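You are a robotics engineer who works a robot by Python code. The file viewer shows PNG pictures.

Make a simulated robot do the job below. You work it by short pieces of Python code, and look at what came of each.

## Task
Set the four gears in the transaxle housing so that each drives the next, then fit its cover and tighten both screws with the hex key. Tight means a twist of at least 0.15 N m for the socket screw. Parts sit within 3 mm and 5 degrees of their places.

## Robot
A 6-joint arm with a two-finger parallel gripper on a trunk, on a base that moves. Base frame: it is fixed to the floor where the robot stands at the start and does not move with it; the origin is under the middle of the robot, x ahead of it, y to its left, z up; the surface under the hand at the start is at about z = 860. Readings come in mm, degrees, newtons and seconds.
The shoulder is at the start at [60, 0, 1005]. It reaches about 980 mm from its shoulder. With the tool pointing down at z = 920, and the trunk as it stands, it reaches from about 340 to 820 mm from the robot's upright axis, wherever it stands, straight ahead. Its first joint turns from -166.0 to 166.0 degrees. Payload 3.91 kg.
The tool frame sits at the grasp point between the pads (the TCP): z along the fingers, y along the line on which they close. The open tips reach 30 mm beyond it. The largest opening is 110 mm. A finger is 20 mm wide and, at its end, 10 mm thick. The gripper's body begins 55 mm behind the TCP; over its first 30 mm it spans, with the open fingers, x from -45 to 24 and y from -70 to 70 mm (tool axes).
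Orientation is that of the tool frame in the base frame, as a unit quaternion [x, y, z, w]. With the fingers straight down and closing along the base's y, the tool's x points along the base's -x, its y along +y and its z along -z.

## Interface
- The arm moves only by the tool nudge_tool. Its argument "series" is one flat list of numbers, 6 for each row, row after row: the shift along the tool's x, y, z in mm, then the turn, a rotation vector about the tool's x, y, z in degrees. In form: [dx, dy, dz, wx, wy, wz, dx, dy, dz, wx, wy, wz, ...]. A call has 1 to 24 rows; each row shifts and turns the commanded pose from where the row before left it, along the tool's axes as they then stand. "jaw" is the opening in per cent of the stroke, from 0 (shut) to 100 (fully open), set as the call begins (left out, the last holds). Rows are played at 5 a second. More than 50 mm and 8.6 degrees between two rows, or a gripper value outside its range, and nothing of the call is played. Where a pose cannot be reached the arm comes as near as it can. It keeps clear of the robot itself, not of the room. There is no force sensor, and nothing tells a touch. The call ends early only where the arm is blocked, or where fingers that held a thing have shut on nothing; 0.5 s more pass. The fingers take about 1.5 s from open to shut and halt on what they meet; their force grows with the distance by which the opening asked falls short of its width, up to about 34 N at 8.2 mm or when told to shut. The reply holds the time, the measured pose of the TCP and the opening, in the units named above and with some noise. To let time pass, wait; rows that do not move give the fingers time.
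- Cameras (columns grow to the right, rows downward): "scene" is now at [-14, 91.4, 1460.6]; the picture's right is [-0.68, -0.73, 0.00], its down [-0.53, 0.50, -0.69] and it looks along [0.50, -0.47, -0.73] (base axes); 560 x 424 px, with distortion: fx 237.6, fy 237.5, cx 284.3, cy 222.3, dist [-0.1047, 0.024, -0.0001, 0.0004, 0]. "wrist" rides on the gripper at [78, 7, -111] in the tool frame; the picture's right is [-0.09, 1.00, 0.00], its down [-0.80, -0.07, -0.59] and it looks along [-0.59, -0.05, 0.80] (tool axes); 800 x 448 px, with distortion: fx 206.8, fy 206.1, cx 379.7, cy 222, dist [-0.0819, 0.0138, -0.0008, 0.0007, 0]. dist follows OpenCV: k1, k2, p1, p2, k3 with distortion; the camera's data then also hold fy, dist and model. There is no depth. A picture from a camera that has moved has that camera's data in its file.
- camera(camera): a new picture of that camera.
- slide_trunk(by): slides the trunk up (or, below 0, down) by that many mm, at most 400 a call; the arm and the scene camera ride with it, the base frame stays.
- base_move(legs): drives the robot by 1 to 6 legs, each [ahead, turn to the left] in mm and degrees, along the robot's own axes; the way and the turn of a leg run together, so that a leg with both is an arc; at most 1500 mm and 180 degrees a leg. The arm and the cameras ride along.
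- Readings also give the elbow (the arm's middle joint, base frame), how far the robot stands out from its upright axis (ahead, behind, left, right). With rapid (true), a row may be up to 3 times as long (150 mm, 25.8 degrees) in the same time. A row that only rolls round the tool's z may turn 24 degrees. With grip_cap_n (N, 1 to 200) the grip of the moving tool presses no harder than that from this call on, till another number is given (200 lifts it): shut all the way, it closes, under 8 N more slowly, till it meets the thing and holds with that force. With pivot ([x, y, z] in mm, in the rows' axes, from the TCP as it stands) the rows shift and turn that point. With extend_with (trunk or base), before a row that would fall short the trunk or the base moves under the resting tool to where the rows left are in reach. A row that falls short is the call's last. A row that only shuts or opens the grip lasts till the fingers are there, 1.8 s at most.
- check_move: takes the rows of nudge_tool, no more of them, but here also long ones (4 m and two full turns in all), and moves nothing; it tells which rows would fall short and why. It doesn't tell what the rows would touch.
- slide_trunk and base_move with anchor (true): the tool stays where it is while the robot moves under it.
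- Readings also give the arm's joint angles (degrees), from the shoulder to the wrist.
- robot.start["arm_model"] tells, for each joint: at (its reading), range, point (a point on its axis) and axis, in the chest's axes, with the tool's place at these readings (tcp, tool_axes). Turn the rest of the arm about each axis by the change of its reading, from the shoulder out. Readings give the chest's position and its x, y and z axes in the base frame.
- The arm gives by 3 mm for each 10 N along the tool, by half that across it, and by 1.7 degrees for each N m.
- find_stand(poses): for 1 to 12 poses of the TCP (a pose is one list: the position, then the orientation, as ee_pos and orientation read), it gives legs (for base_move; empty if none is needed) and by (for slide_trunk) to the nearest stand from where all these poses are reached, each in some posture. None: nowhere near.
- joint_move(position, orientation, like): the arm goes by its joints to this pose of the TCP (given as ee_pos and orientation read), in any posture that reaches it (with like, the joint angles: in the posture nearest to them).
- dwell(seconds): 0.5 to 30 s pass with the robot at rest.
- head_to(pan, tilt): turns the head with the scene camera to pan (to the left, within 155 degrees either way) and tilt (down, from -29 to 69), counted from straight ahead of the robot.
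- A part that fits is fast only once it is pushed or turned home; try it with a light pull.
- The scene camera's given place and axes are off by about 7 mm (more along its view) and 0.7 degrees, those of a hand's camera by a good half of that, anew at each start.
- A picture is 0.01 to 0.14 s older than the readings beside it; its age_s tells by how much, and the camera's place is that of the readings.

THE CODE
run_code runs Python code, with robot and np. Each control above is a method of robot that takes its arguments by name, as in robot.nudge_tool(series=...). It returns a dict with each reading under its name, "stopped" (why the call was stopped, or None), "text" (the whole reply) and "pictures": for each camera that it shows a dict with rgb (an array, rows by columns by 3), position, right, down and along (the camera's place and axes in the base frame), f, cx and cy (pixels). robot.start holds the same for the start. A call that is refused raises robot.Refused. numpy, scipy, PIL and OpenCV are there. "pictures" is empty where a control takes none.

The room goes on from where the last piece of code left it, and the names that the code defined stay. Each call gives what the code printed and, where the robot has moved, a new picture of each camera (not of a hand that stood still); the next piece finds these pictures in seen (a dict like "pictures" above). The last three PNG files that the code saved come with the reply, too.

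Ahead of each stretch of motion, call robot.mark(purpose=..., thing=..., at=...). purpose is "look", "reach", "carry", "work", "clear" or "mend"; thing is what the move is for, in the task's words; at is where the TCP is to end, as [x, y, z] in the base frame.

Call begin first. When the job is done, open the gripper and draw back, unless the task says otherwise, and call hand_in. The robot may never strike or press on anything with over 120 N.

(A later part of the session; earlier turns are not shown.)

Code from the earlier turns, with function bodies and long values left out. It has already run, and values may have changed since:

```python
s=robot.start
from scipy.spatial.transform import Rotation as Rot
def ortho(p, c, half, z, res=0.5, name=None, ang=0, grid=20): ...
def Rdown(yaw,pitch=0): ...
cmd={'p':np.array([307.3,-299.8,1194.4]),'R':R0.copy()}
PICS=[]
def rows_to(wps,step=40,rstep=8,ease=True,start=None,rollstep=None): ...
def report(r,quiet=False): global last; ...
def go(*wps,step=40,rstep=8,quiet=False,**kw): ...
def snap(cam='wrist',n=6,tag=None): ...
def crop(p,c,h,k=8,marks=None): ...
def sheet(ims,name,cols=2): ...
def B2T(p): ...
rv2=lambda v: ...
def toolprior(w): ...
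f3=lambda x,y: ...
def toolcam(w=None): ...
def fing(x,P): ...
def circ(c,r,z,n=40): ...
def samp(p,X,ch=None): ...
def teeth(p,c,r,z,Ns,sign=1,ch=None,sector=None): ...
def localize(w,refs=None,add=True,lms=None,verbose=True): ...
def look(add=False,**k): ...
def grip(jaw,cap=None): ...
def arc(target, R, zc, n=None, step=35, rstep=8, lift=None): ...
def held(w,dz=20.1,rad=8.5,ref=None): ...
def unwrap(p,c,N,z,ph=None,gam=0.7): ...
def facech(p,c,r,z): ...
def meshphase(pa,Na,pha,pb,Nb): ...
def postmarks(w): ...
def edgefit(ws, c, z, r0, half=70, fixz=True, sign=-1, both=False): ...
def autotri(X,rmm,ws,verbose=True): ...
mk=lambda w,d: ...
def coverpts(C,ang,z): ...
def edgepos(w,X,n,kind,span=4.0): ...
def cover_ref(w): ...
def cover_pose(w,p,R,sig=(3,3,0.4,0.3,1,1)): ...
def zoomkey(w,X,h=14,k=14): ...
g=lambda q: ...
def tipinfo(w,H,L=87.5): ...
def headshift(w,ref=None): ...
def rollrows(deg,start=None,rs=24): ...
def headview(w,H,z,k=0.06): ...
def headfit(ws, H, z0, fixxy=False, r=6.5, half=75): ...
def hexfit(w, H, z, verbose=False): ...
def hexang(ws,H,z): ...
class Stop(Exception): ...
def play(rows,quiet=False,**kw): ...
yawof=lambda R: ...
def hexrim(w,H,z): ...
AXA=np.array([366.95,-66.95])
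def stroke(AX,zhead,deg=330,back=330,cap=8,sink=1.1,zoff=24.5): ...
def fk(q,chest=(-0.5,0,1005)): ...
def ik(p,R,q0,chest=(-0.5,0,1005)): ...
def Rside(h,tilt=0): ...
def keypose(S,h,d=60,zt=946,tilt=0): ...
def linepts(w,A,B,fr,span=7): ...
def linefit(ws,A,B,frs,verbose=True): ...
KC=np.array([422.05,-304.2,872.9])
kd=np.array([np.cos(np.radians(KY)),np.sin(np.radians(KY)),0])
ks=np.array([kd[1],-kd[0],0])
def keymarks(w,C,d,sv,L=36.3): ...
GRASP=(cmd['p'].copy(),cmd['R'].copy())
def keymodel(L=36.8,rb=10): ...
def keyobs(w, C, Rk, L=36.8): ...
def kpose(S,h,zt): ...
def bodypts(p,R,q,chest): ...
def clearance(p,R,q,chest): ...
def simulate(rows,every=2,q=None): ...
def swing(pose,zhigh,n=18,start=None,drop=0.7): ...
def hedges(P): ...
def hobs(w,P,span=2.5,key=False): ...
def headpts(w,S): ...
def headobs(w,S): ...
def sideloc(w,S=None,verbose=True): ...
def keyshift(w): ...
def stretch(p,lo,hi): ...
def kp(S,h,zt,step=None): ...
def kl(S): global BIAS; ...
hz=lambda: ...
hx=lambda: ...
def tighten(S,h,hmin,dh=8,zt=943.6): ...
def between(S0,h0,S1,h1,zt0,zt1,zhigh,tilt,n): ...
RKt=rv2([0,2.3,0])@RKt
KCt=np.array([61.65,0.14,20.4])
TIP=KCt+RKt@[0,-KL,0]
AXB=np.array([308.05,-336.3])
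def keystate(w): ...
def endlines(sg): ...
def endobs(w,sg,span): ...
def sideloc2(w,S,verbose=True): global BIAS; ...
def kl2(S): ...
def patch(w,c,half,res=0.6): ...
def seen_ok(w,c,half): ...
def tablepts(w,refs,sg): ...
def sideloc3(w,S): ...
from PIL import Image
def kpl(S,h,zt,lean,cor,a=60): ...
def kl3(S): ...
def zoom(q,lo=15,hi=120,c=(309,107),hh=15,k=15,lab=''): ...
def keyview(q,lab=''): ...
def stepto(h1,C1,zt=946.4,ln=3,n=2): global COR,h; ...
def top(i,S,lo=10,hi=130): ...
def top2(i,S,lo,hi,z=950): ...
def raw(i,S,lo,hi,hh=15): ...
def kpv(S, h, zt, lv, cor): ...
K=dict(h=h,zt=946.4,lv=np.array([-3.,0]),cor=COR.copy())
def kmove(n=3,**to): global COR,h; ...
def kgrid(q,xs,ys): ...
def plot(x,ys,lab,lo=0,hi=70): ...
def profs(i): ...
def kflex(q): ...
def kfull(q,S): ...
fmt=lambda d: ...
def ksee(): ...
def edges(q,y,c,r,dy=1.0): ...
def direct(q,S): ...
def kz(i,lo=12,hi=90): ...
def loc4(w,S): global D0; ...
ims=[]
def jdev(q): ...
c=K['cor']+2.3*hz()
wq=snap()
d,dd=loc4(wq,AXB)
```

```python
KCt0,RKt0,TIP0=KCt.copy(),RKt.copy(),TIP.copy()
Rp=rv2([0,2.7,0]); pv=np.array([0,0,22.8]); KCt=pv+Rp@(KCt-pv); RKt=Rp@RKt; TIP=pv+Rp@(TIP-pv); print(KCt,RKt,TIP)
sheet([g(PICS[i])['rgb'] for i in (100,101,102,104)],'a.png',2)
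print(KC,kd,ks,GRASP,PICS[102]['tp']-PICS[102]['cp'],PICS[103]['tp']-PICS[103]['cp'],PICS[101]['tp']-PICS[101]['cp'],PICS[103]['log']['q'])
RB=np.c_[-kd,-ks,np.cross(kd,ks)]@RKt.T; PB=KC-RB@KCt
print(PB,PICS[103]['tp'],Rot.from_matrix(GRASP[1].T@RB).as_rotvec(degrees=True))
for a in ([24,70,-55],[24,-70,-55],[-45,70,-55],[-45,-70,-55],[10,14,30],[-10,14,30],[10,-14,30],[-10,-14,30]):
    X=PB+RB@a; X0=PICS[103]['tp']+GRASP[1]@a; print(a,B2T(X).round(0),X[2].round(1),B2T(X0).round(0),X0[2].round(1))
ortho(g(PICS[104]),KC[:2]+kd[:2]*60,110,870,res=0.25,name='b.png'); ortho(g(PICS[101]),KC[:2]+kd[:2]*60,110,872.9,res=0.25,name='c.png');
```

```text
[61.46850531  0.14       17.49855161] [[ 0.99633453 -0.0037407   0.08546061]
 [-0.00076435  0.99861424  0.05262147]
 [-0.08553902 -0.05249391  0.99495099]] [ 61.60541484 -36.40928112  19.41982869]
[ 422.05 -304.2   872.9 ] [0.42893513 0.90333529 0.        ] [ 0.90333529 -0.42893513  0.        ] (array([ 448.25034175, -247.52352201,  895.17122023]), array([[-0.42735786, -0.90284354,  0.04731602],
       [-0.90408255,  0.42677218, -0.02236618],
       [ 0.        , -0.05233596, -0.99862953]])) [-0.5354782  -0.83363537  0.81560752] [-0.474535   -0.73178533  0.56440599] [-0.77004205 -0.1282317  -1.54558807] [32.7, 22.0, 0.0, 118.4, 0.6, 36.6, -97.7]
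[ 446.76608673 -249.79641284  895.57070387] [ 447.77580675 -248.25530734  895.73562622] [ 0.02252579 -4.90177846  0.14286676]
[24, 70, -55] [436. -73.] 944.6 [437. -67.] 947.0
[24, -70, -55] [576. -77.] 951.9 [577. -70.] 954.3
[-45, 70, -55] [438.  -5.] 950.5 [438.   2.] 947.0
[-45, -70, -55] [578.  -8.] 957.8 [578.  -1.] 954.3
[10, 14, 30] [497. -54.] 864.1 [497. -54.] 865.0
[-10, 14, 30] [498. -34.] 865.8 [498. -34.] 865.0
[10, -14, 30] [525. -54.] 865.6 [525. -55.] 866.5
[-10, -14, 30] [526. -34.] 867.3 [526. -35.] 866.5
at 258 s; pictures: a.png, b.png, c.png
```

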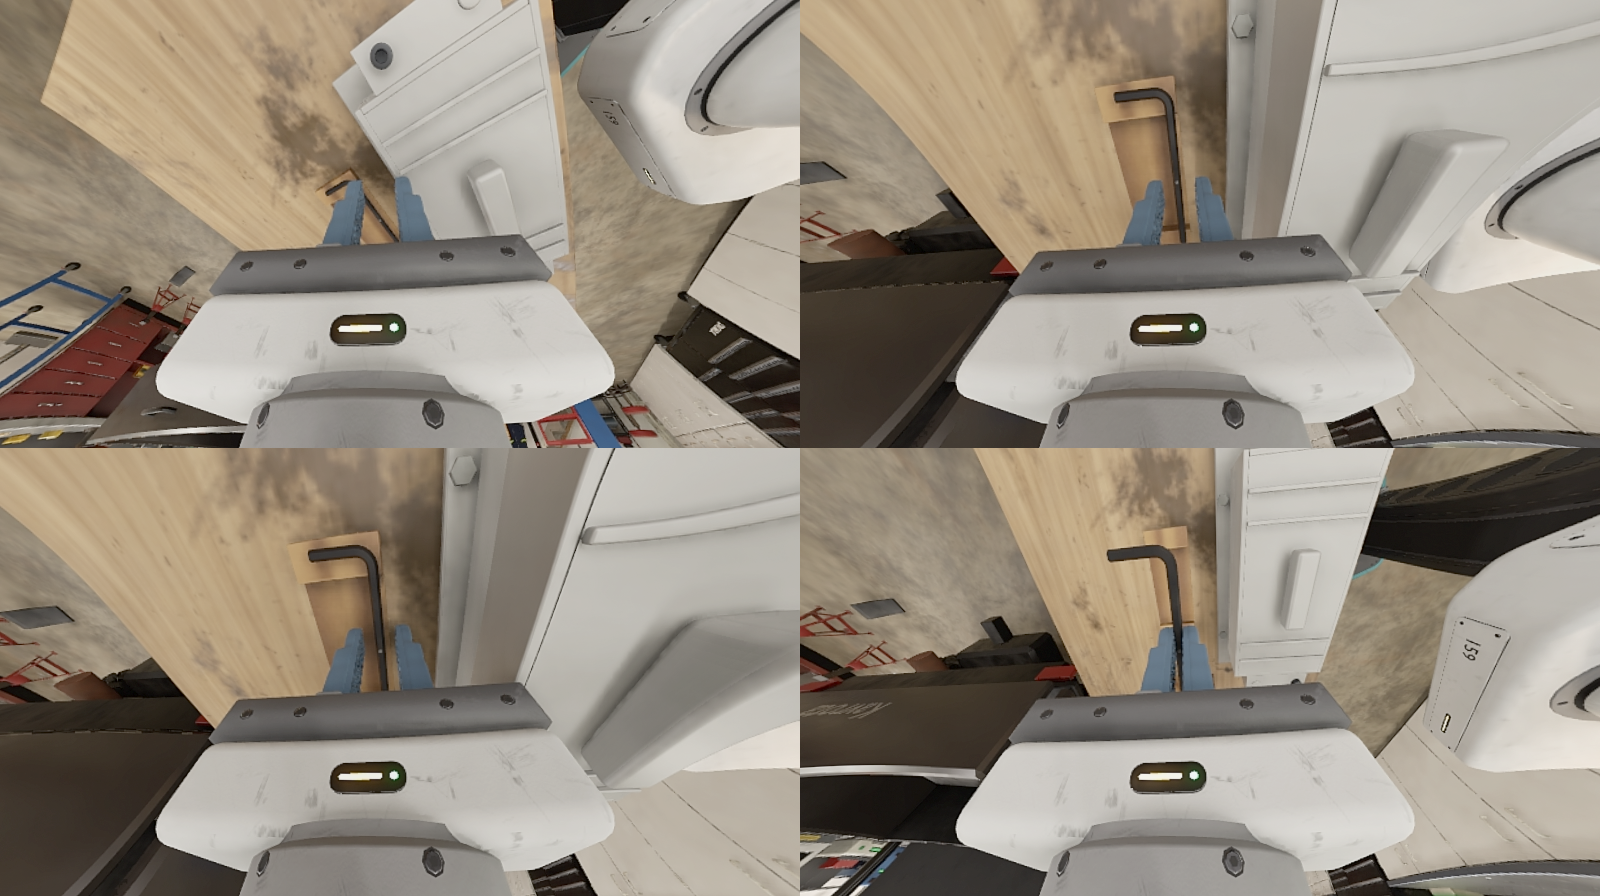

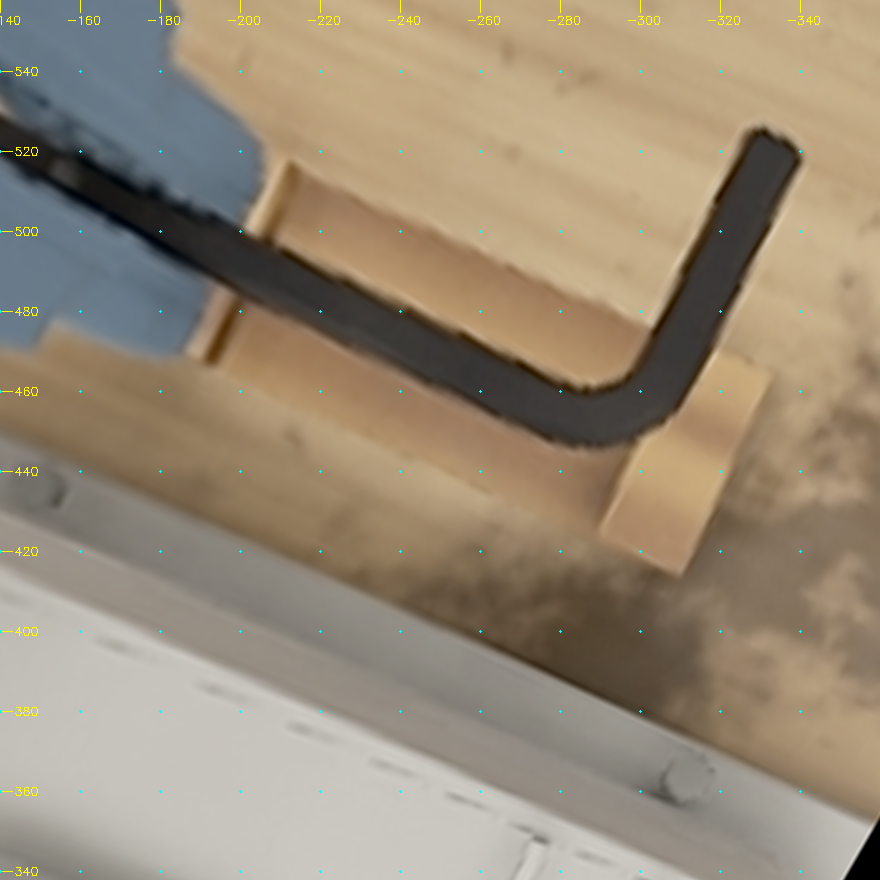

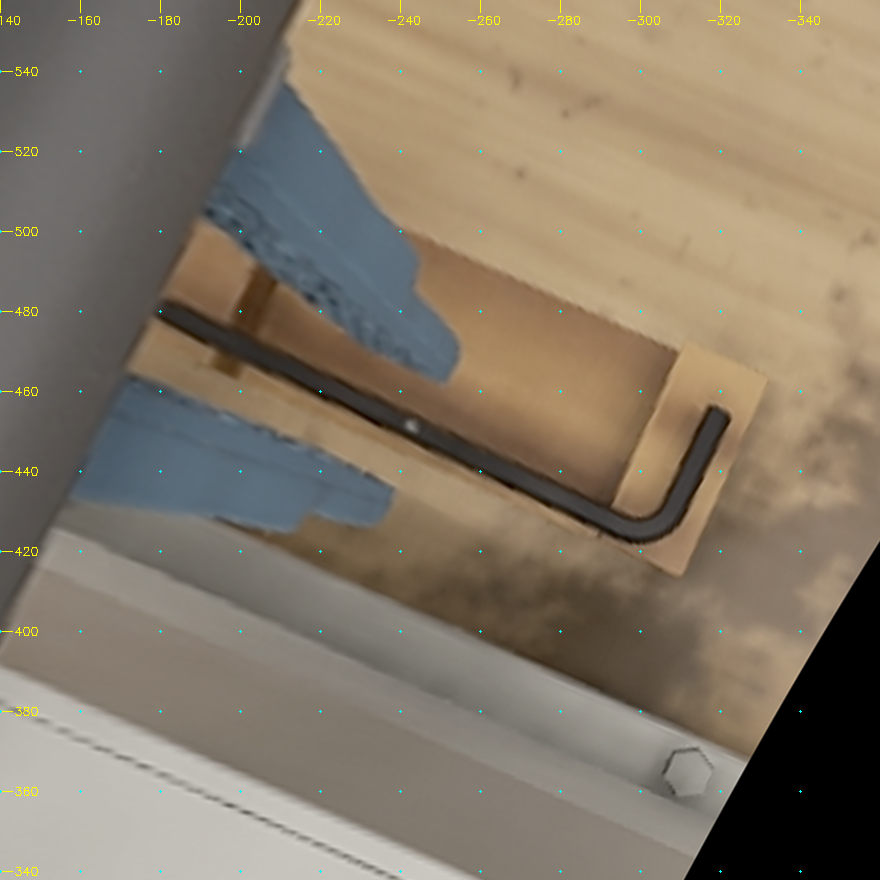

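```python
RB2=RB@rv2([0.5,0.3,0]); PB2=KC+1.5*ks-RB2@KCt
print([(PB2+RB2@a)[2].round(1) for a in ([24,70,-55],[10,14,30],TIP,KCt,KCt-RKt[:,0]*136)])
ch=np.array(last['chest position']); q0=np.array(last['joint angles']); pH=PB2+[0.6,0.5,28]
q1,e,m=ik(pH,RB2,[32.7,40,0,110,0.6,26,-97.7],ch); print(q1.round(1),e,m)
def backpath(n=24,zh=1085,out=45):
    W=[]; p0=cmd['p']; R0f=fk(q0,ch)[1]; R1f=fk(q1,ch)[1]; c0=Rot.from_matrix(R0f.T@cmd['R']).as_rotvec(degrees=True); c1=Rot.from_matrix(R1f.T@RB2).as_rotvec(degrees=True)
    for t in np.linspace(0,1,n+1)[1:]:
        f=np.clip((t-0.02)/0.88,0,1); e=0.75*f+0.25*(3*f*f-2*f**3); pe=3*f*f-2*f**3
        R=fk(q0+(q1-q0)*e,ch)[1]@rv2(c0*(1-e)+c1*e); p=p0+(pH-p0)*(0.5*pe+0.5*(2*f-f*f))+np.array([0.45,-0.9,0])*out*np.sin(np.pi*f)
        up=min(1,t/0.3); dn=np.clip((t-0.62)/0.38,0,1); p[2]=p0[2]+(zh-p0[2])*(2*up-up*up)+(pH[2]-zh)*(3*dn*dn-2*dn**3); W.append((p,R,50))
    return W
W=backpath(30); rows=rows_to(W,50,8.5); print(len(rows),np.round([np.linalg.norm(r_[0][3:]) for r_ in rows],1)); simulate(rows,1);
```

```text
[943.8, 863.7, 873.2, 872.9, 872.2]
[  35.1   39.3    0.   119.6   15.9   19.1 -114.7] 3.3097747046783423e-13 27.39585534416001
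30 [2.  5.4 5.7 6.1 6.4 6.7 7.  7.3 7.5 7.7 7.8 8.  8.1 8.1 8.2 8.2 8.1 8.1 8.  7.8 7.6 7.4 7.2 6.9 6.6 6.3 5.9 0.  0.  0. ]
0 [ 269. -383. 1015.] [  85.   51.    0.  142.  122.   93. -101.] margin 5 clear (19, 'housing', 9) tipz 977
1 [ 278. -382. 1032.] [ 85.  47.   0. 141. 118.  89. -98.] margin 6 clear (29, 'housing', 9) tipz 992
2 [ 289. -381. 1046.] [ 84.  44.   0. 139. 113.  86. -95.] margin 8 clear (42, 'housing', 9) tipz 1005
3 [ 299. -380. 1058.] [ 84.  41.   0. 137. 107.  83. -92.] margin 10 clear (55, 'housing', 9) tipz 1015
4 [ 310. -378. 1068.] [ 83.  39.   0. 134. 101.  80. -88.] margin 13 clear (66, 'housing', 9) tipz 1023
5 [ 321. -376. 1075.] [ 81.  38.   0. 131.  96.  79. -85.] margin 16 clear (76, 'housing', 9) tipz 1029
6 [ 332. -373. 1081.] [ 80.  37.   0. 128.  90.  78. -83.] margin 19 clear (84, 'housing', 9) tipz 1033
7 [ 342. -369. 1084.] [ 78.  36.   0. 124.  84.  77. -80.] margin 23 clear (89, 'housing', 27) tipz 1034
8 [ 353. -366. 1085.] [ 76.  36.   0. 121.  78.  76. -79.] margin 26 clear (89, 'housing', 27) tipz 1033
9 [ 364. -361. 1085.] [ 74.  37.   0. 118.  73.  76. -78.] margin 29 clear (87, 'housing', 27) tipz 1031
10 [ 374. -356. 1085.] [ 71.  37.   0. 114.  67.  76. -77.] margin 33 clear (85, 'housing', 27) tipz 1030
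11 [ 383. -351. 1085.] [ 69.  37.   0. 111.  62.  76. -77.] margin 36 clear (84, 'housing', 27) tipz 1028
12 [ 393. -345. 1085.] [ 66.  37.   0. 109.  57.  76. -77.] margin 38 clear (83, 'housing', 27) tipz 1027
13 [ 402. -339. 1085.] [ 64.  37.   0. 106.  52.  76. -78.] margin 39 clear (83, 'housing', 27) tipz 1027
14 [ 410. -332. 1085.] [ 61.  36.   0. 104.  47.  75. -79.] margin 40 clear (84, 'housing', 27) tipz 1027
15 [ 418. -326. 1085.] [ 58.  36.   0. 103.  42.  74. -80.] margin 41 clear (86, 'housing', 27) tipz 1027
16 [ 425. -318. 1085.] [ 56.  35.   0. 102.  38.  73. -82.] margin 42 clear (89, 'housing', 27) tipz 1028
17 [ 431. -311. 1085.] [ 53.  34.   0. 102.  34.  71. -84.] margin 44 clear (94, 'housing', 27) tipz 1030
18 [ 437. -304. 1084.] [ 50.  33.   0. 102.  30.  69. -86.] margin 45 clear (99, 'housing', 27) tipz 1032
19 [ 441. -296. 1078.] [ 48.  32.   0. 103.  27.  65. -89.] margin 44 clear (101, 'housing', 27) tipz 1028
20 [ 445. -289. 1067.] [ 45.  32.   0. 105.  23.  61. -92.] margin 42 clear (100, 'housing', 27) tipz 1020
21 [ 448. -281. 1050.] [ 43.  32.   0. 107.  21.  56. -95.] margin 40 clear (96, 'housing', 27) tipz 1007
22 [ 450. -274. 1031.] [ 41.  32.   0. 109.  19.  50. -99.] margin 38 clear (87, 'housing', 19) tipz 992
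23 [ 451. -267. 1011.] [  39.   33.    0.  112.   17.   43. -102.] margin 35 clear (70, 'housing', 19) tipz 976
24 [ 451. -261.  989.] [  38.   34.    0.  115.   15.   36. -105.] margin 32 clear (58, 'housing', 19) tipz 959
25 [ 451. -255.  969.] [  36.   35.    0.  117.   14.   29. -109.] margin 30 clear (50, 'housing', 21) tipz 943
26 [ 449. -250.  951.] [  35.   36.    0.  120.   14.   22. -112.] margin 27 clear (48, 'housing', 21) tipz 929
27 [ 449. -250.  936.] [  35.   38.    0.  120.   15.   21. -113.] margin 27 clear (40, 'handle', 15) tipz 914
28 [ 449. -250.  927.] [  35.   39.    0.  120.   16.   19. -114.] margin 27 clear (31, 'housing', 15) tipz 905
29 [ 449. -250.  923.] [  35.   39.    0.  120.   16.   19. -115.] margin 27 clear (27, 'housing', 15) tipz 901
at 258 s; pictures: none, as the robot has not moved
```

```python
RB2=RB@rv2([-0.7,0.2,0]); PB2=KC+1.5*ks-RB2@KCt
print([(PB2+RB2@a)[2].round(1) for a in ([24,70,-55],[10,14,30],TIP,KCt,KCt-RKt[:,0]*136)])
pH=PB2+[0.6,0.5,50]; q1,e,m=ik(pH,RB2,[32.7,40,0,110,0.6,26,-97.7],ch); print(q1.round(1),m)
def backpath(n=24,zh=1055,out=35):
    W=[]; p0=cmd['p']; c0=Rot.from_matrix(fk(q0,ch)[1].T@cmd['R']).as_rotvec(degrees=True); c1=Rot.from_matrix(fk(q1,ch)[1].T@RB2).as_rotvec(degrees=True)
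    Re=lambda e:fk(q0+(q1-q0)*e,ch)[1]@rv2(c0*(1-e)+c1*e); es=np.linspace(0,1,101); Rs=[Re(e) for e in es]
    L=np.r_[0,np.cumsum([Rot.from_matrix(a.T@b).magnitude() for a,b in zip(Rs,Rs[1:])])]; wt=np.ones(n); wt[0]=0.35; wt[1]=0.85; wt[-1]=0.6
    for t,f in zip(np.linspace(0,1,n+1)[1:],np.cumsum(wt)/wt.sum()):
        p=p0+(pH-p0)*(0.5*(3*f*f-2*f**3)+0.5*(2*f-f*f))+np.array([0.45,-0.9,0])*out*np.sin(np.pi*f)
        up=min(1,t/0.25); dn=np.clip((t-0.6)/0.4,0,1); p[2]=p0[2]+(zh-p0[2])*(2*up-up*up)+(pH[2]-zh)*(3*dn*dn-2*dn**3); W.append((p,Re(np.interp(f*L[-1],L,es)),50))
    return W
W=backpath(); rows=rows_to(W,50,8.55); print(len(rows),np.round([np.linalg.norm(r_[0][3:]) for r_ in rows],1)); simulate(rows,1);
if len(rows)<=24: print(robot.check_move(series=[float(x) for r_ in rows for x in r_[0]])['text'])
```

```text
[945.3, 864.1, 872.5, 872.9, 872.4]
[  35.    36.7    0.   119.1   12.8   23.3 -111.5] 27.9321087365646
24 [2.9 7.1 8.3 8.3 8.3 8.3 8.3 8.3 8.3 8.3 8.3 8.3 8.3 8.3 8.3 8.3 8.3 8.3 8.3 8.3 8.3 8.3 8.3 5. ]
0 [ 268. -383. 1015.] [  85.   51.    0.  141.  121.   93. -101.] margin 6 clear (19, 'housing', 9) tipz 976
1 [ 278. -381. 1029.] [ 86.  47.   0. 140. 114.  88. -98.] margin 7 clear (29, 'housing', 9) tipz 989
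2 [ 289. -379. 1040.] [ 85.  44.   0. 137. 107.  84. -95.] margin 10 clear (41, 'housing', 9) tipz 999
3 [ 301. -376. 1049.] [ 84.  43.   0. 133.  99.  82. -91.] margin 14 clear (50, 'housing', 9) tipz 1004
4 [ 312. -372. 1053.] [ 83.  41.   0. 130.  92.  80. -88.] margin 17 clear (58, 'housing', 9) tipz 1007
5 [ 325. -368. 1055.] [ 81.  41.   0. 126.  86.  79. -86.] margin 21 clear (62, 'housing', 27) tipz 1006
6 [ 337. -363. 1055.] [ 78.  41.   0. 122.  79.  78. -84.] margin 25 clear (59, 'housing', 27) tipz 1004
7 [ 349. -358. 1055.] [ 76.  41.   0. 119.  74.  77. -83.] margin 28 clear (57, 'housing', 27) tipz 1002
8 [ 361. -353. 1055.] [ 73.  41.   0. 116.  68.  77. -82.] margin 31 clear (55, 'housing', 27) tipz 1000
9 [ 372. -347. 1055.] [ 70.  40.   0. 113.  63.  76. -82.] margin 34 clear (54, 'housing', 27) tipz 998
10 [ 383. -340. 1055.] [ 68.  40.   0. 110.  58.  75. -82.] margin 37 clear (53, 'housing', 27) tipz 997
11 [ 394. -333. 1055.] [ 65.  40.   0. 108.  53.  75. -82.] margin 39 clear (52, 'housing', 27) tipz 996
12 [ 404. -325. 1055.] [ 62.  39.   0. 106.  48.  74. -83.] margin 41 clear (52, 'housing', 27) tipz 996
13 [ 413. -318. 1055.] [ 59.  38.   0. 105.  44.  72. -84.] margin 42 clear (54, 'housing', 27) tipz 997
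14 [ 421. -310. 1054.] [ 56.  38.   0. 104.  39.  71. -86.] margin 43 clear (57, 'housing', 27) tipz 996
15 [ 428. -302. 1047.] [ 53.  37.   0. 104.  35.  68. -88.] margin 43 clear (57, 'housing', 27) tipz 991
16 [ 435. -294. 1035.] [ 50.  37.   0. 104.  32.  64. -90.] margin 43 clear (57, 'housing', 27) tipz 982
17 [ 440. -286. 1020.] [ 47.  37.   0. 105.  28.  60. -93.] margin 42 clear (59, 'housing', 27) tipz 970
18 [ 445. -278. 1004.] [ 44.  38.   0. 107.  25.  54. -97.] margin 40 clear (64, 'housing', 27) tipz 957
19 [ 448. -271.  987.] [  42.   38.    0.  109.   22.   48. -100.] margin 38 clear (61, 'housing', 19) tipz 944
20 [ 450. -264.  971.] [  40.   38.    0.  111.   19.   41. -103.] margin 36 clear (49, 'housing', 21) tipz 933
21 [ 451. -258.  958.] [  38.   38.    0.  114.   17.   35. -106.] margin 33 clear (49, 'housing', 21) tipz 925
22 [ 450. -253.  949.] [  36.   37.    0.  117.   14.   28. -109.] margin 30 clear (48, 'housing', 21) tipz 922
23 [ 449. -250.  945.] [  35.   37.    0.  119.   13.   23. -111.] margin 28 clear (47, 'handle', 15) tipz 922
every row is in reach
at 258 s; pictures: scene, wrist
```

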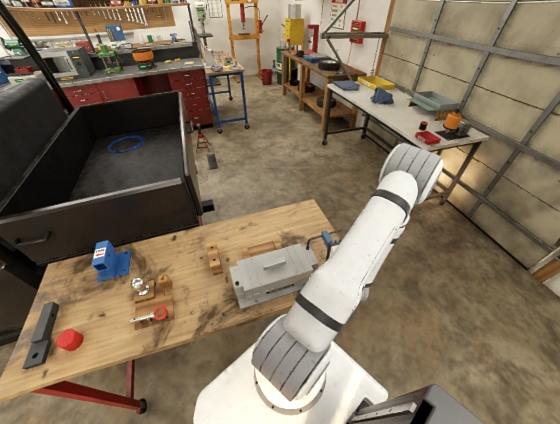

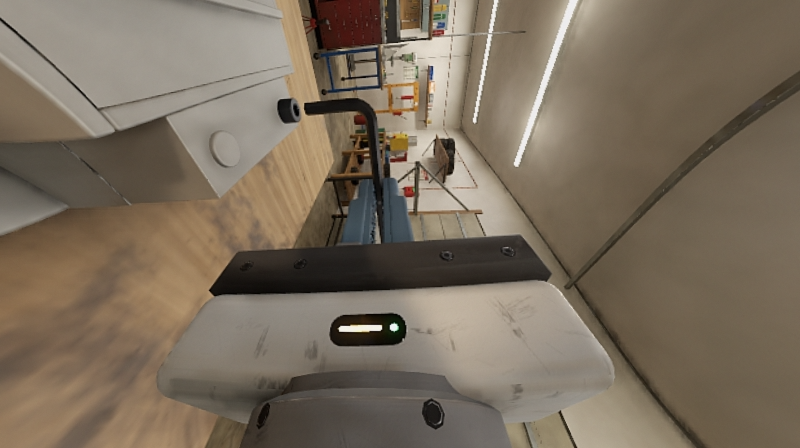

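```python
robot.mark(purpose='carry',thing='hex key',at=[float(x) for x in PB2])
r=play(rows)
w=look(); print(w['tp']-w['cp'],Rot.from_matrix(w['tR']@w['cR'].T).as_rotvec(degrees=True)); keyobs(w,KCt,RKt)
ortho(g(w),KC[:2]+kd[:2]*60,110,870,res=0.25,name='b.png');
```

```text
t 263.5 cmd [ 449.  -250.   945.4] err [ 0.  -1.3 -1.7] rot [-0.26 -0.23  0.33] open 5.7 q [35.0, 37.0, 0.0, 118.9, 13.0, 22.8, -112.0] 
loc n 530 tool [ 449.37 -251.68  944.14] tool-cmd [ 0.41 -1.72 -1.23] [-0.31 -0.24  0.38] d [-0.16 -0.12  0.3  -0.01  0.04  0.03] sd [0.1  0.11 0.17]
[ 0.41110117 -1.71871682 -1.2290462 ] [-0.3066     -0.2377282   0.38063143]
long mid [-0.16  0.04 -0.1  -0.06  0.02 -0.06  0.   -0.08 -0.02] w 6.76
short mid [0.14 0.04 0.02 0.18 0.22 0.2  0.3  0.16] w 6.78 end 37.6
at 264 s; pictures: scene, wrist, b.png
```

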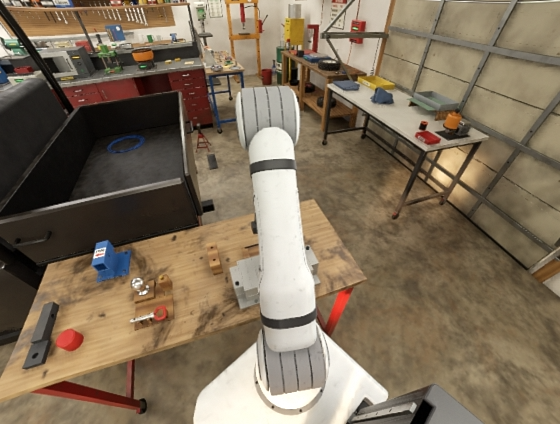

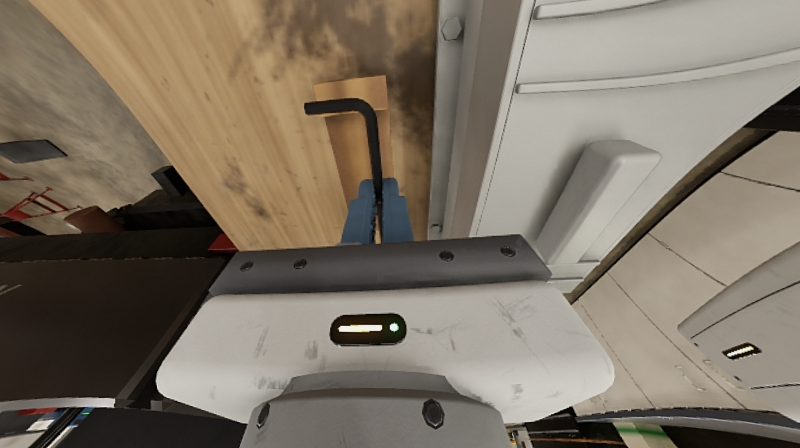

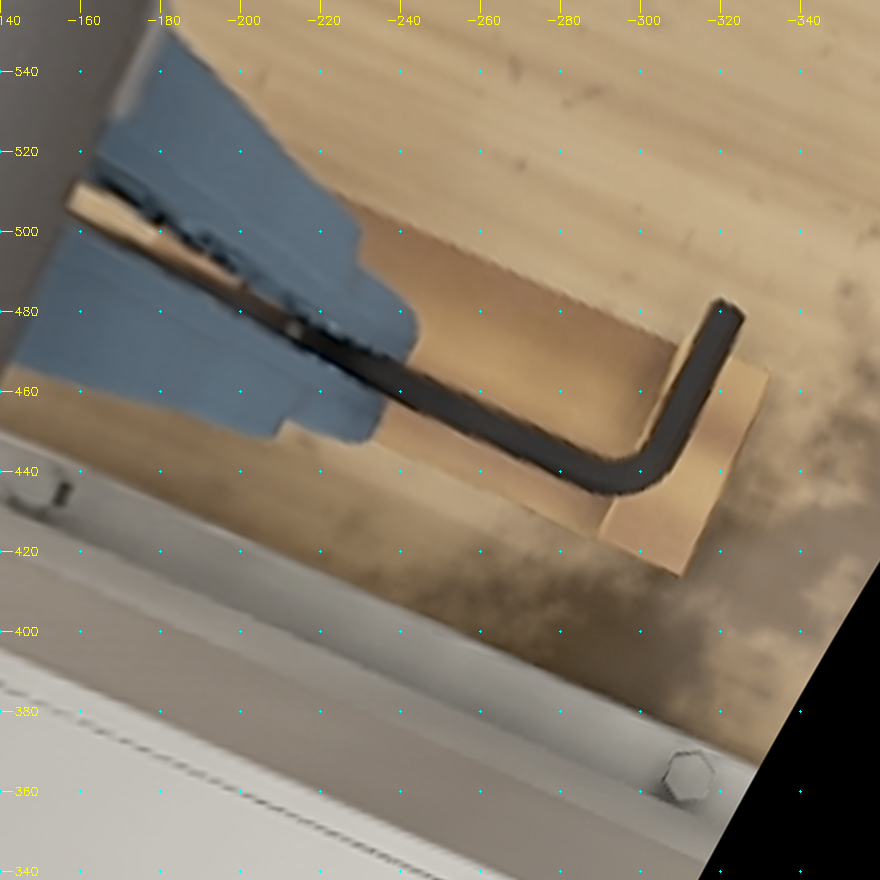

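```python
pF=PB2+[-0.2,1.4,1.0]
r=go((pF+[0,0,12],RB2,19),(pF+[0,0,4],RB2),(pF,RB2))
w=look(); print(w['tp']+w['tR']@KCt-KC,(w['tp']+w['tR']@(KCt-130*RKt[:,0]))[2]); keyobs(w,KCt,RKt)
ortho(g(w),KC[:2]+kd[:2]*60,110,872.9,res=0.25,name='b.png');
```

```text
t 264.6 cmd [ 448.2 -249.1  896.4] err [1.1 0.2 0.5] rot [-0.13 -0.42  0.17] open 5.7 q [35.1, 43.2, 0.0, 118.2, 17.6, 17.6, -116.7] 
loc n 451 tool [ 448.07 -250.84  897.12] tool-cmd [-0.08 -1.78  0.75] [-0.12 -0.34  0.19] d [-0.87 -1.71  0.13 -0.05  0.07 -0.01] sd [0.1  0.1  0.16]
[ 1.3897708  -1.14932726  1.70886914] 874.2453911621501
long mid [-0.2  -2.74 -0.12 -0.08  0.   -0.08 -0.5  -0.12 -0.1 ] w 6.72
short mid [0.2  0.34 0.14 0.24 0.44 0.4  0.38 0.4 ] w 6.72 end 37.28
at 265 s; pictures: scene, wrist, b.png
```

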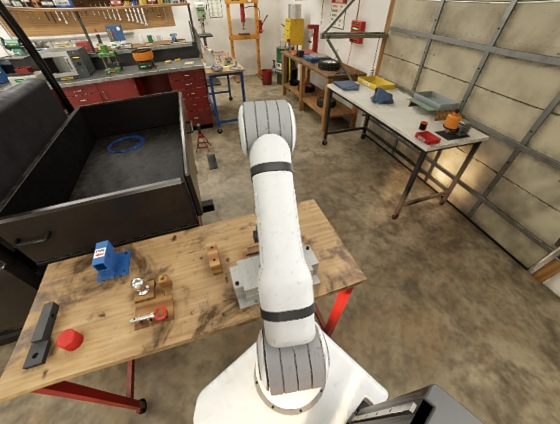

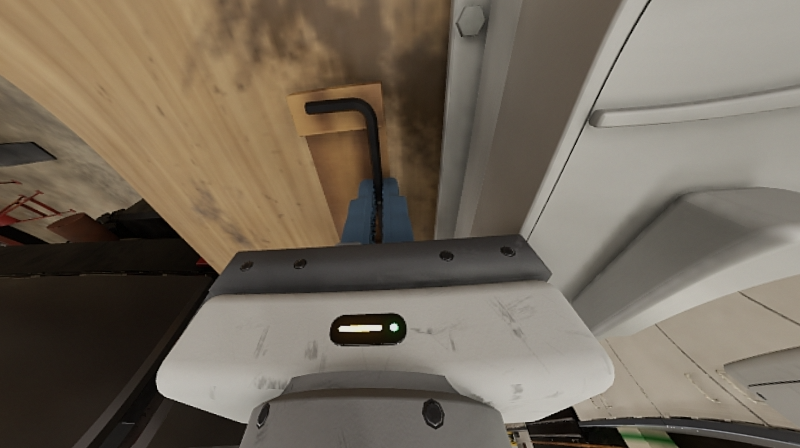

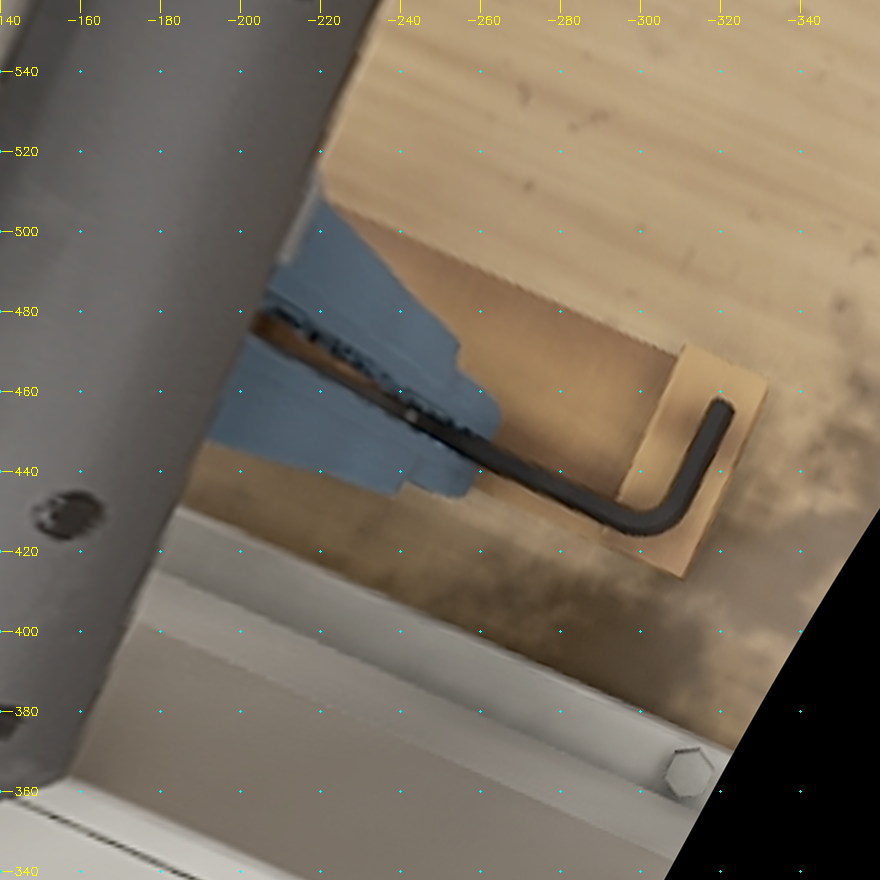

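```python
pE=np.array([445,-272,1160.]); RE=Rdown(64.7)
robot.mark(purpose='clear',thing='hex key',at=[float(x) for x in pE])
rows=rows_to([(pF+[0,0,10],RB2),(pF+[0,0,35],RB2),(pE,RE,40)],40,8); simulate(rows,1)
rows=[(np.zeros(6),cmd['p'].copy(),cmd['R'].copy())]+rows
r=play(rows,jaw=21)
w=look(); Image.fromarray(g(w)['rgb']).resize((1600,896),Image.LANCZOS).save('a.png')
ortho(g(w),KC[:2]+kd[:2]*60,110,872.9,res=0.25,name='b.png'); ortho(w,(AXA[:2]+AXB[:2])/2,180,941.8,res=0.4,name='c.png');
```

```text
0 [ 448. -249.  906.] [  35.   42.    0.  119.   16.   19. -115.] margin 28 clear (12, 'housing', 15) tipz 883
1 [ 448. -249.  931.] [  35.   38.    0.  119.   14.   22. -113.] margin 28 clear (37, 'housing', 15) tipz 908
2 [ 448. -253.  969.] [  35.   34.    0.  119.    9.   26. -108.] margin 28 clear (48, 'housing', 21) tipz 947
3 [ 447. -257. 1008.] [  35.   29.    0.  118.    6.   32. -105.] margin 29 clear (59, 'housing', 19) tipz 986
4 [ 447. -261. 1046.] [  35.   25.    0.  117.    4.   37. -103.] margin 30 clear (87, 'housing', 19) tipz 1024
5 [ 446. -264. 1084.] [  35.   22.    0.  115.    2.   43. -102.] margin 32 clear (121, 'housing', 19) tipz 1063
6 [ 446. -268. 1122.] [  35.   19.    0.  112.    1.   49. -101.] margin 35 clear (156, 'housing', 19) tipz 1102
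7 [ 445. -272. 1160.] [  35.   16.    0.  109.    0.   55. -100.] margin 38 clear (193, 'handle', 21) tipz 1141
t 267.4 cmd [ 445. -272. 1160.] err [-2.4 -2.5  0. ] rot [-0.04 -0.16  0.14] open 23.7 q [35.6, 15.8, 0.0, 109.4, 0.0, 54.6, -100.4] 
loc n 904 tool [ 441.95 -274.56 1161.39] tool-cmd [-3.05 -2.56  1.39] [-0.08 -0.05  0.15] d [-0.48 -0.34  1.19 -0.01  0.05  0.04] sd [0.24 0.22 0.17]
at 267 s; pictures: scene, wrist, a.png, b.png, c.png
```

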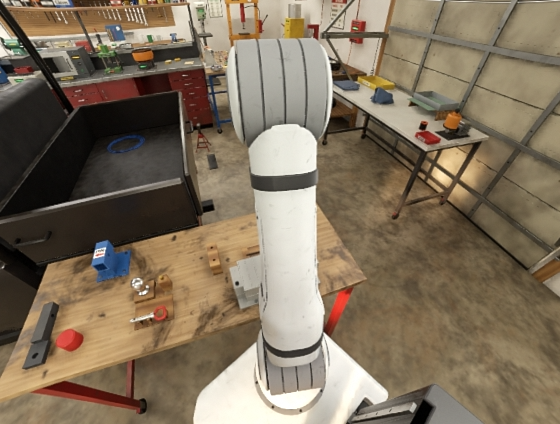

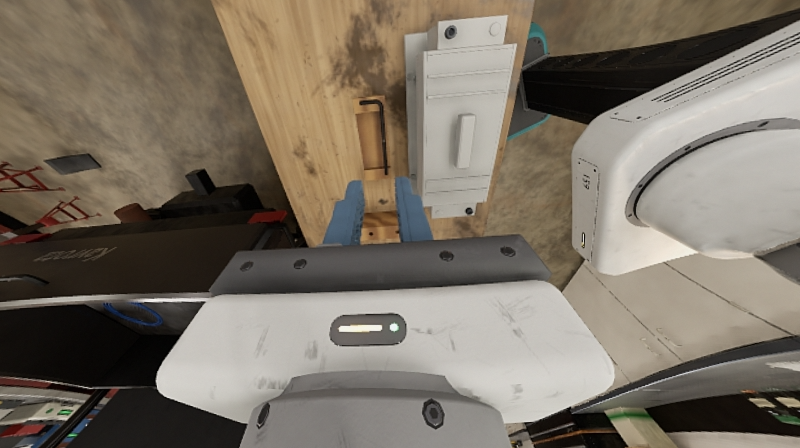

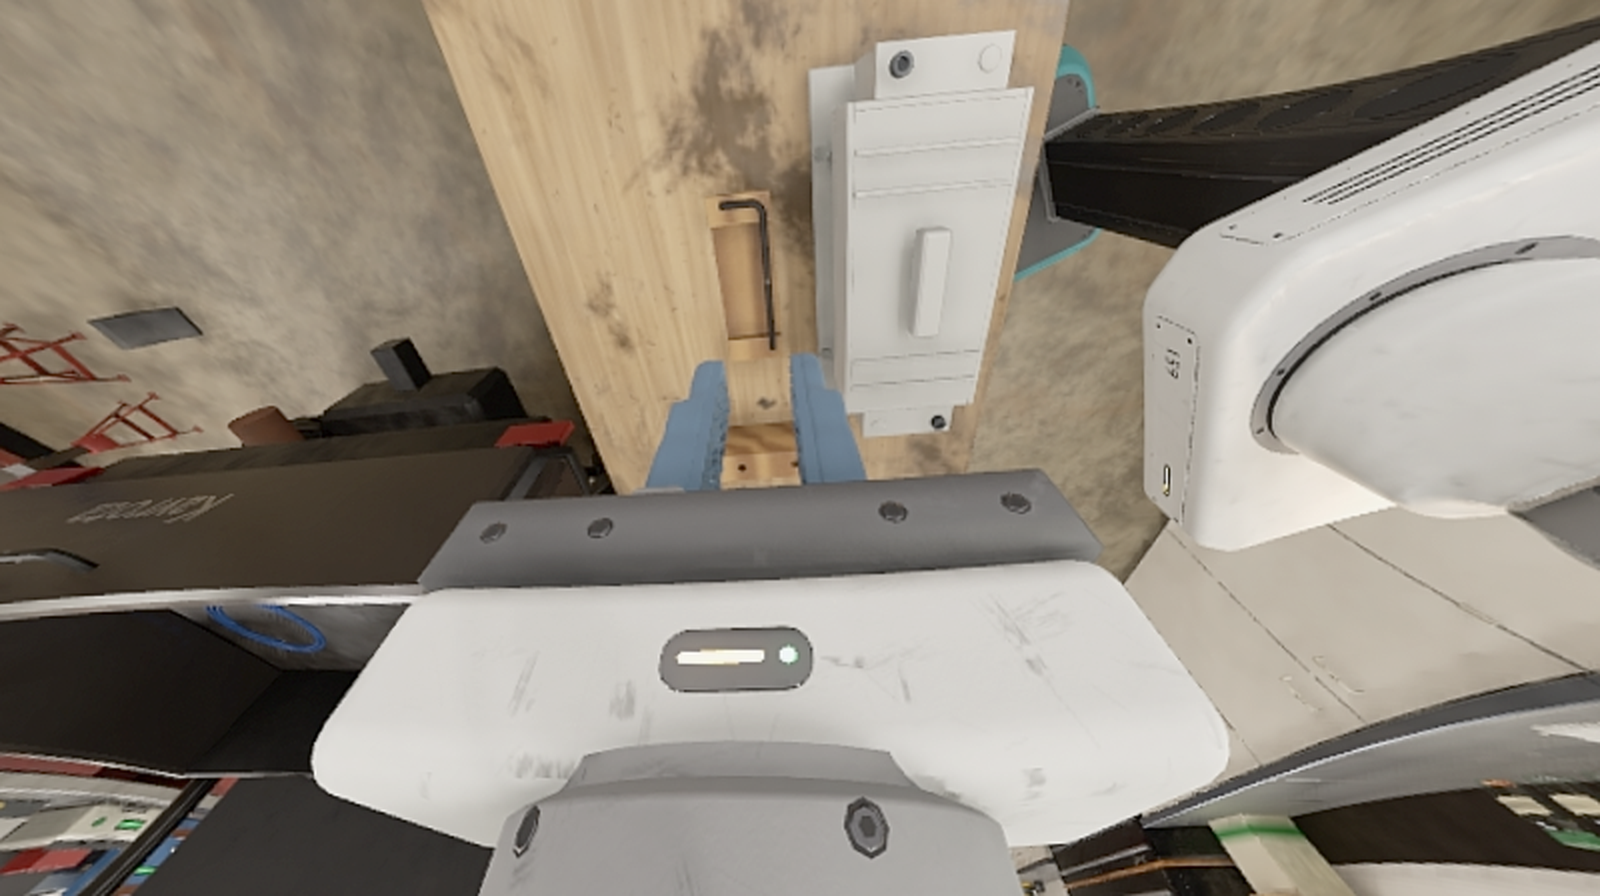

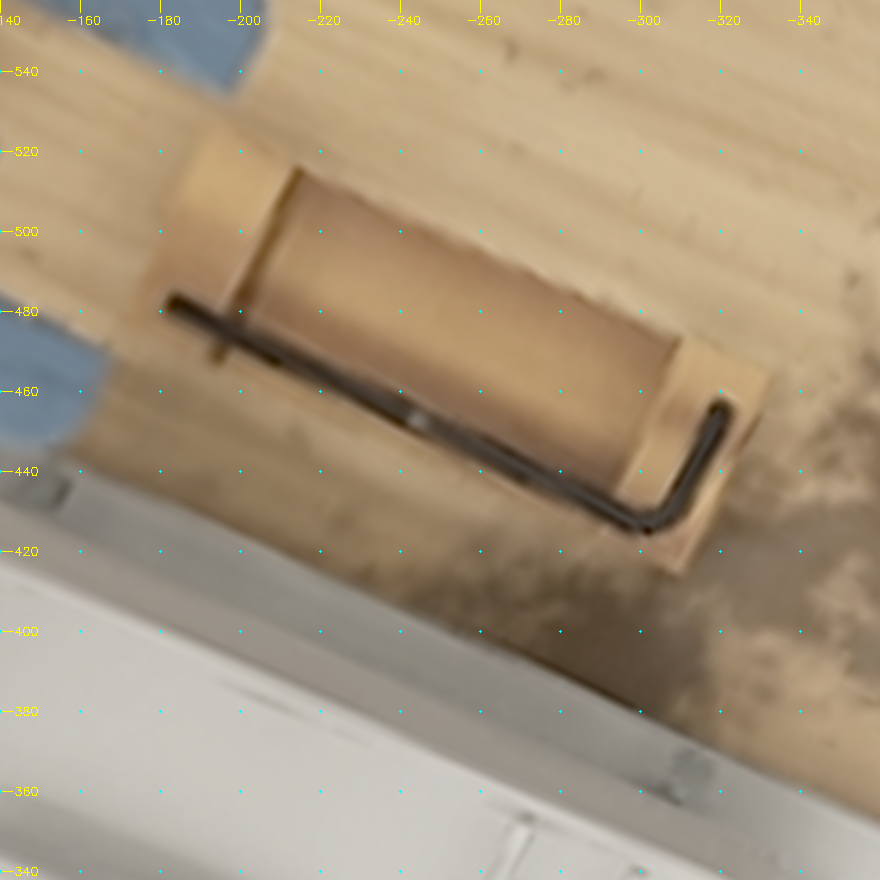

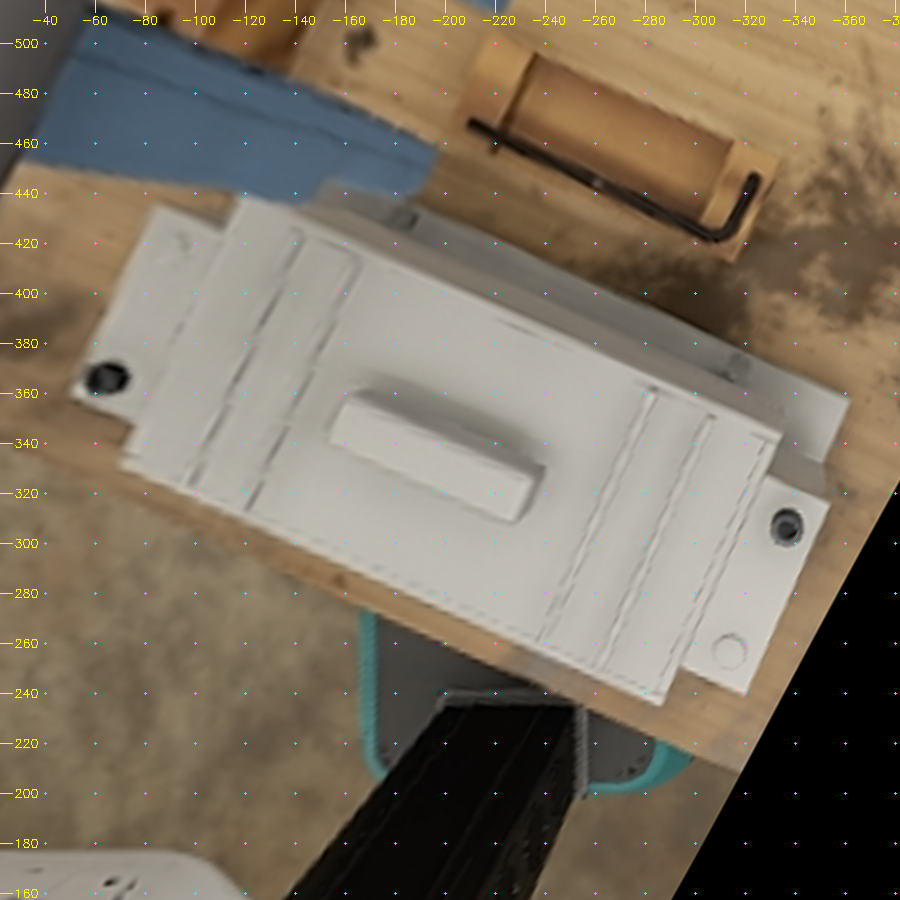

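```python
sc=snap('scene'); s0=s['pictures']['scene']
sheet([ortho(s0,(560,60),480,870,res=1.2,grid=0),ortho(sc,(560,60),480,870,res=1.2,grid=0)],'a.png',2)
sheet([np.ascontiguousarray(np.rot90(crop(g(PICS[i]),(255,120),110,4))) for i in (122,174)],'b.png',2)
```

```text
at 267 s; pictures: a.png, b.png
```

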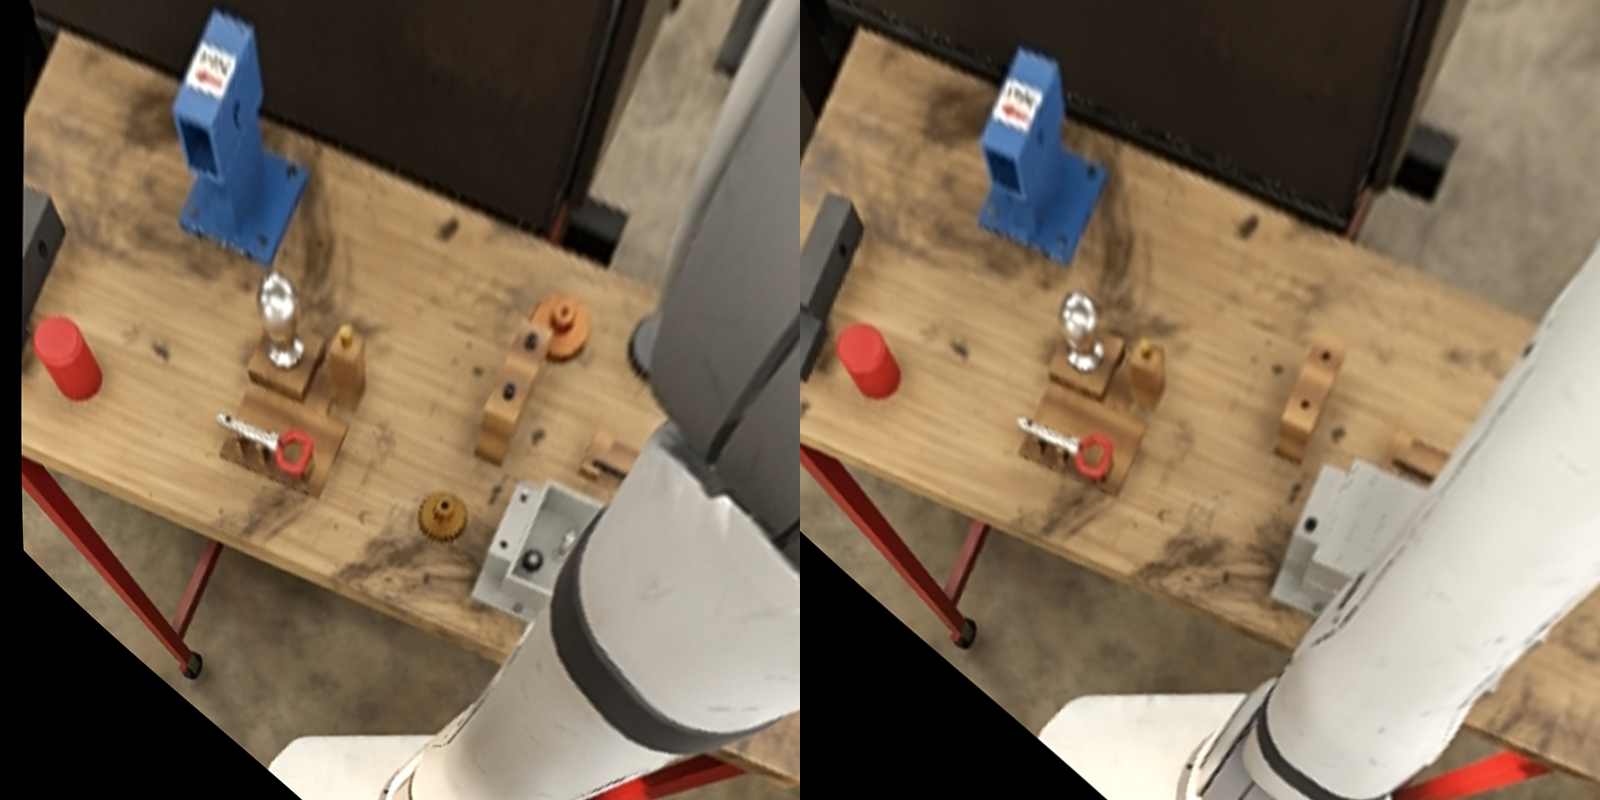

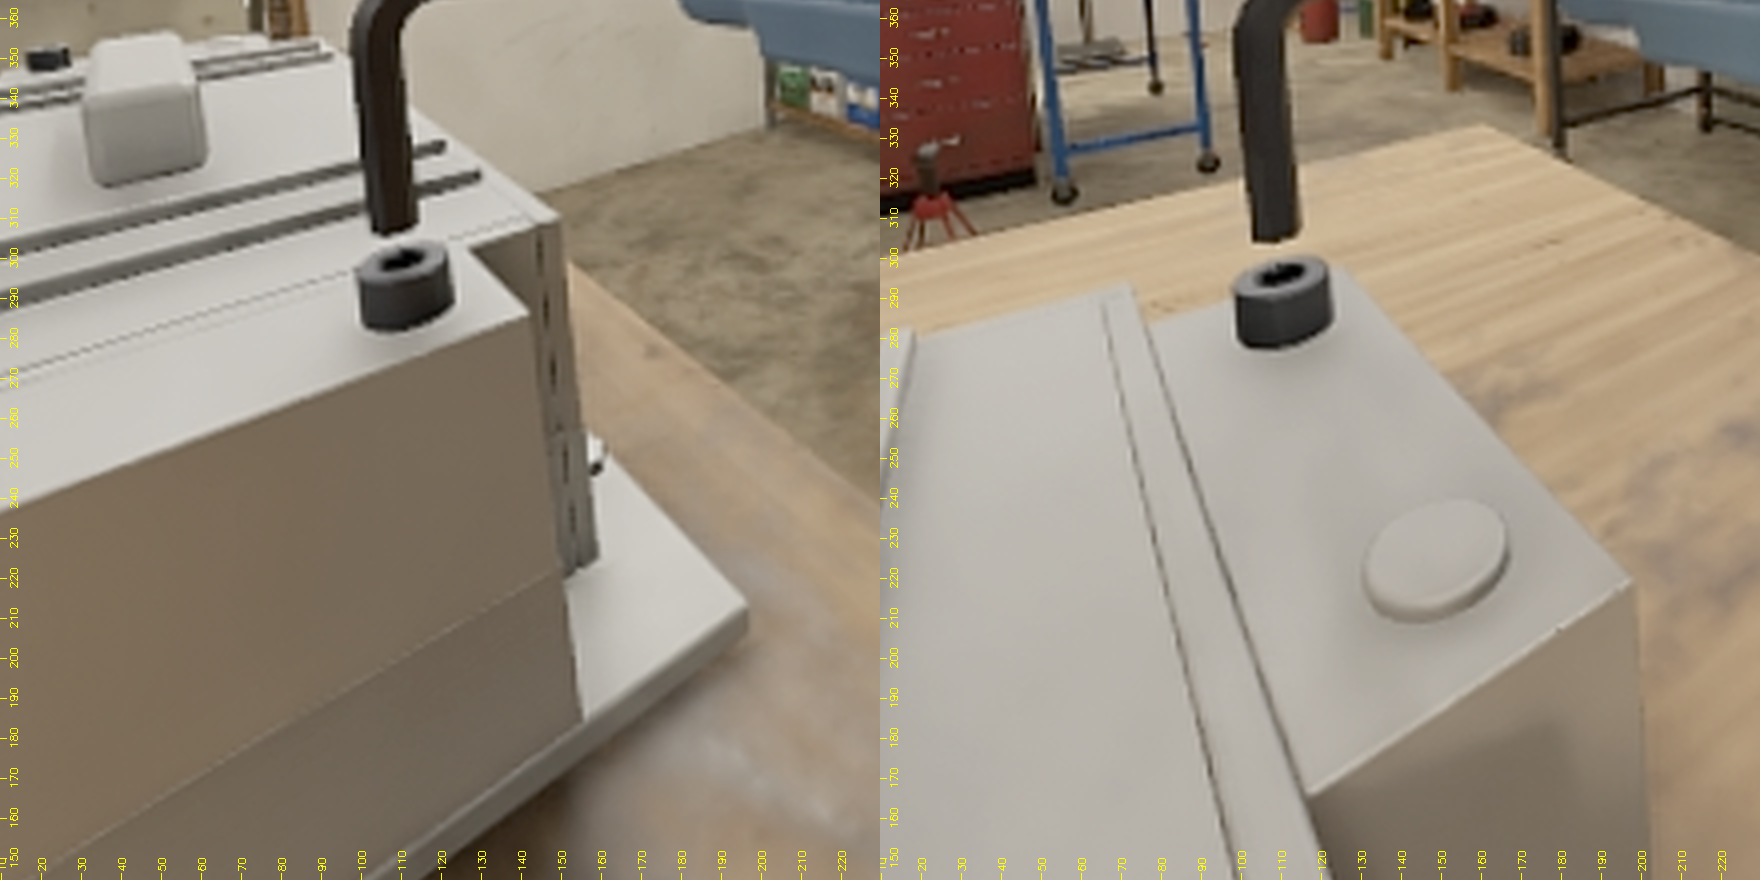

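Request:
hand_in()

```text
Handed in.
```

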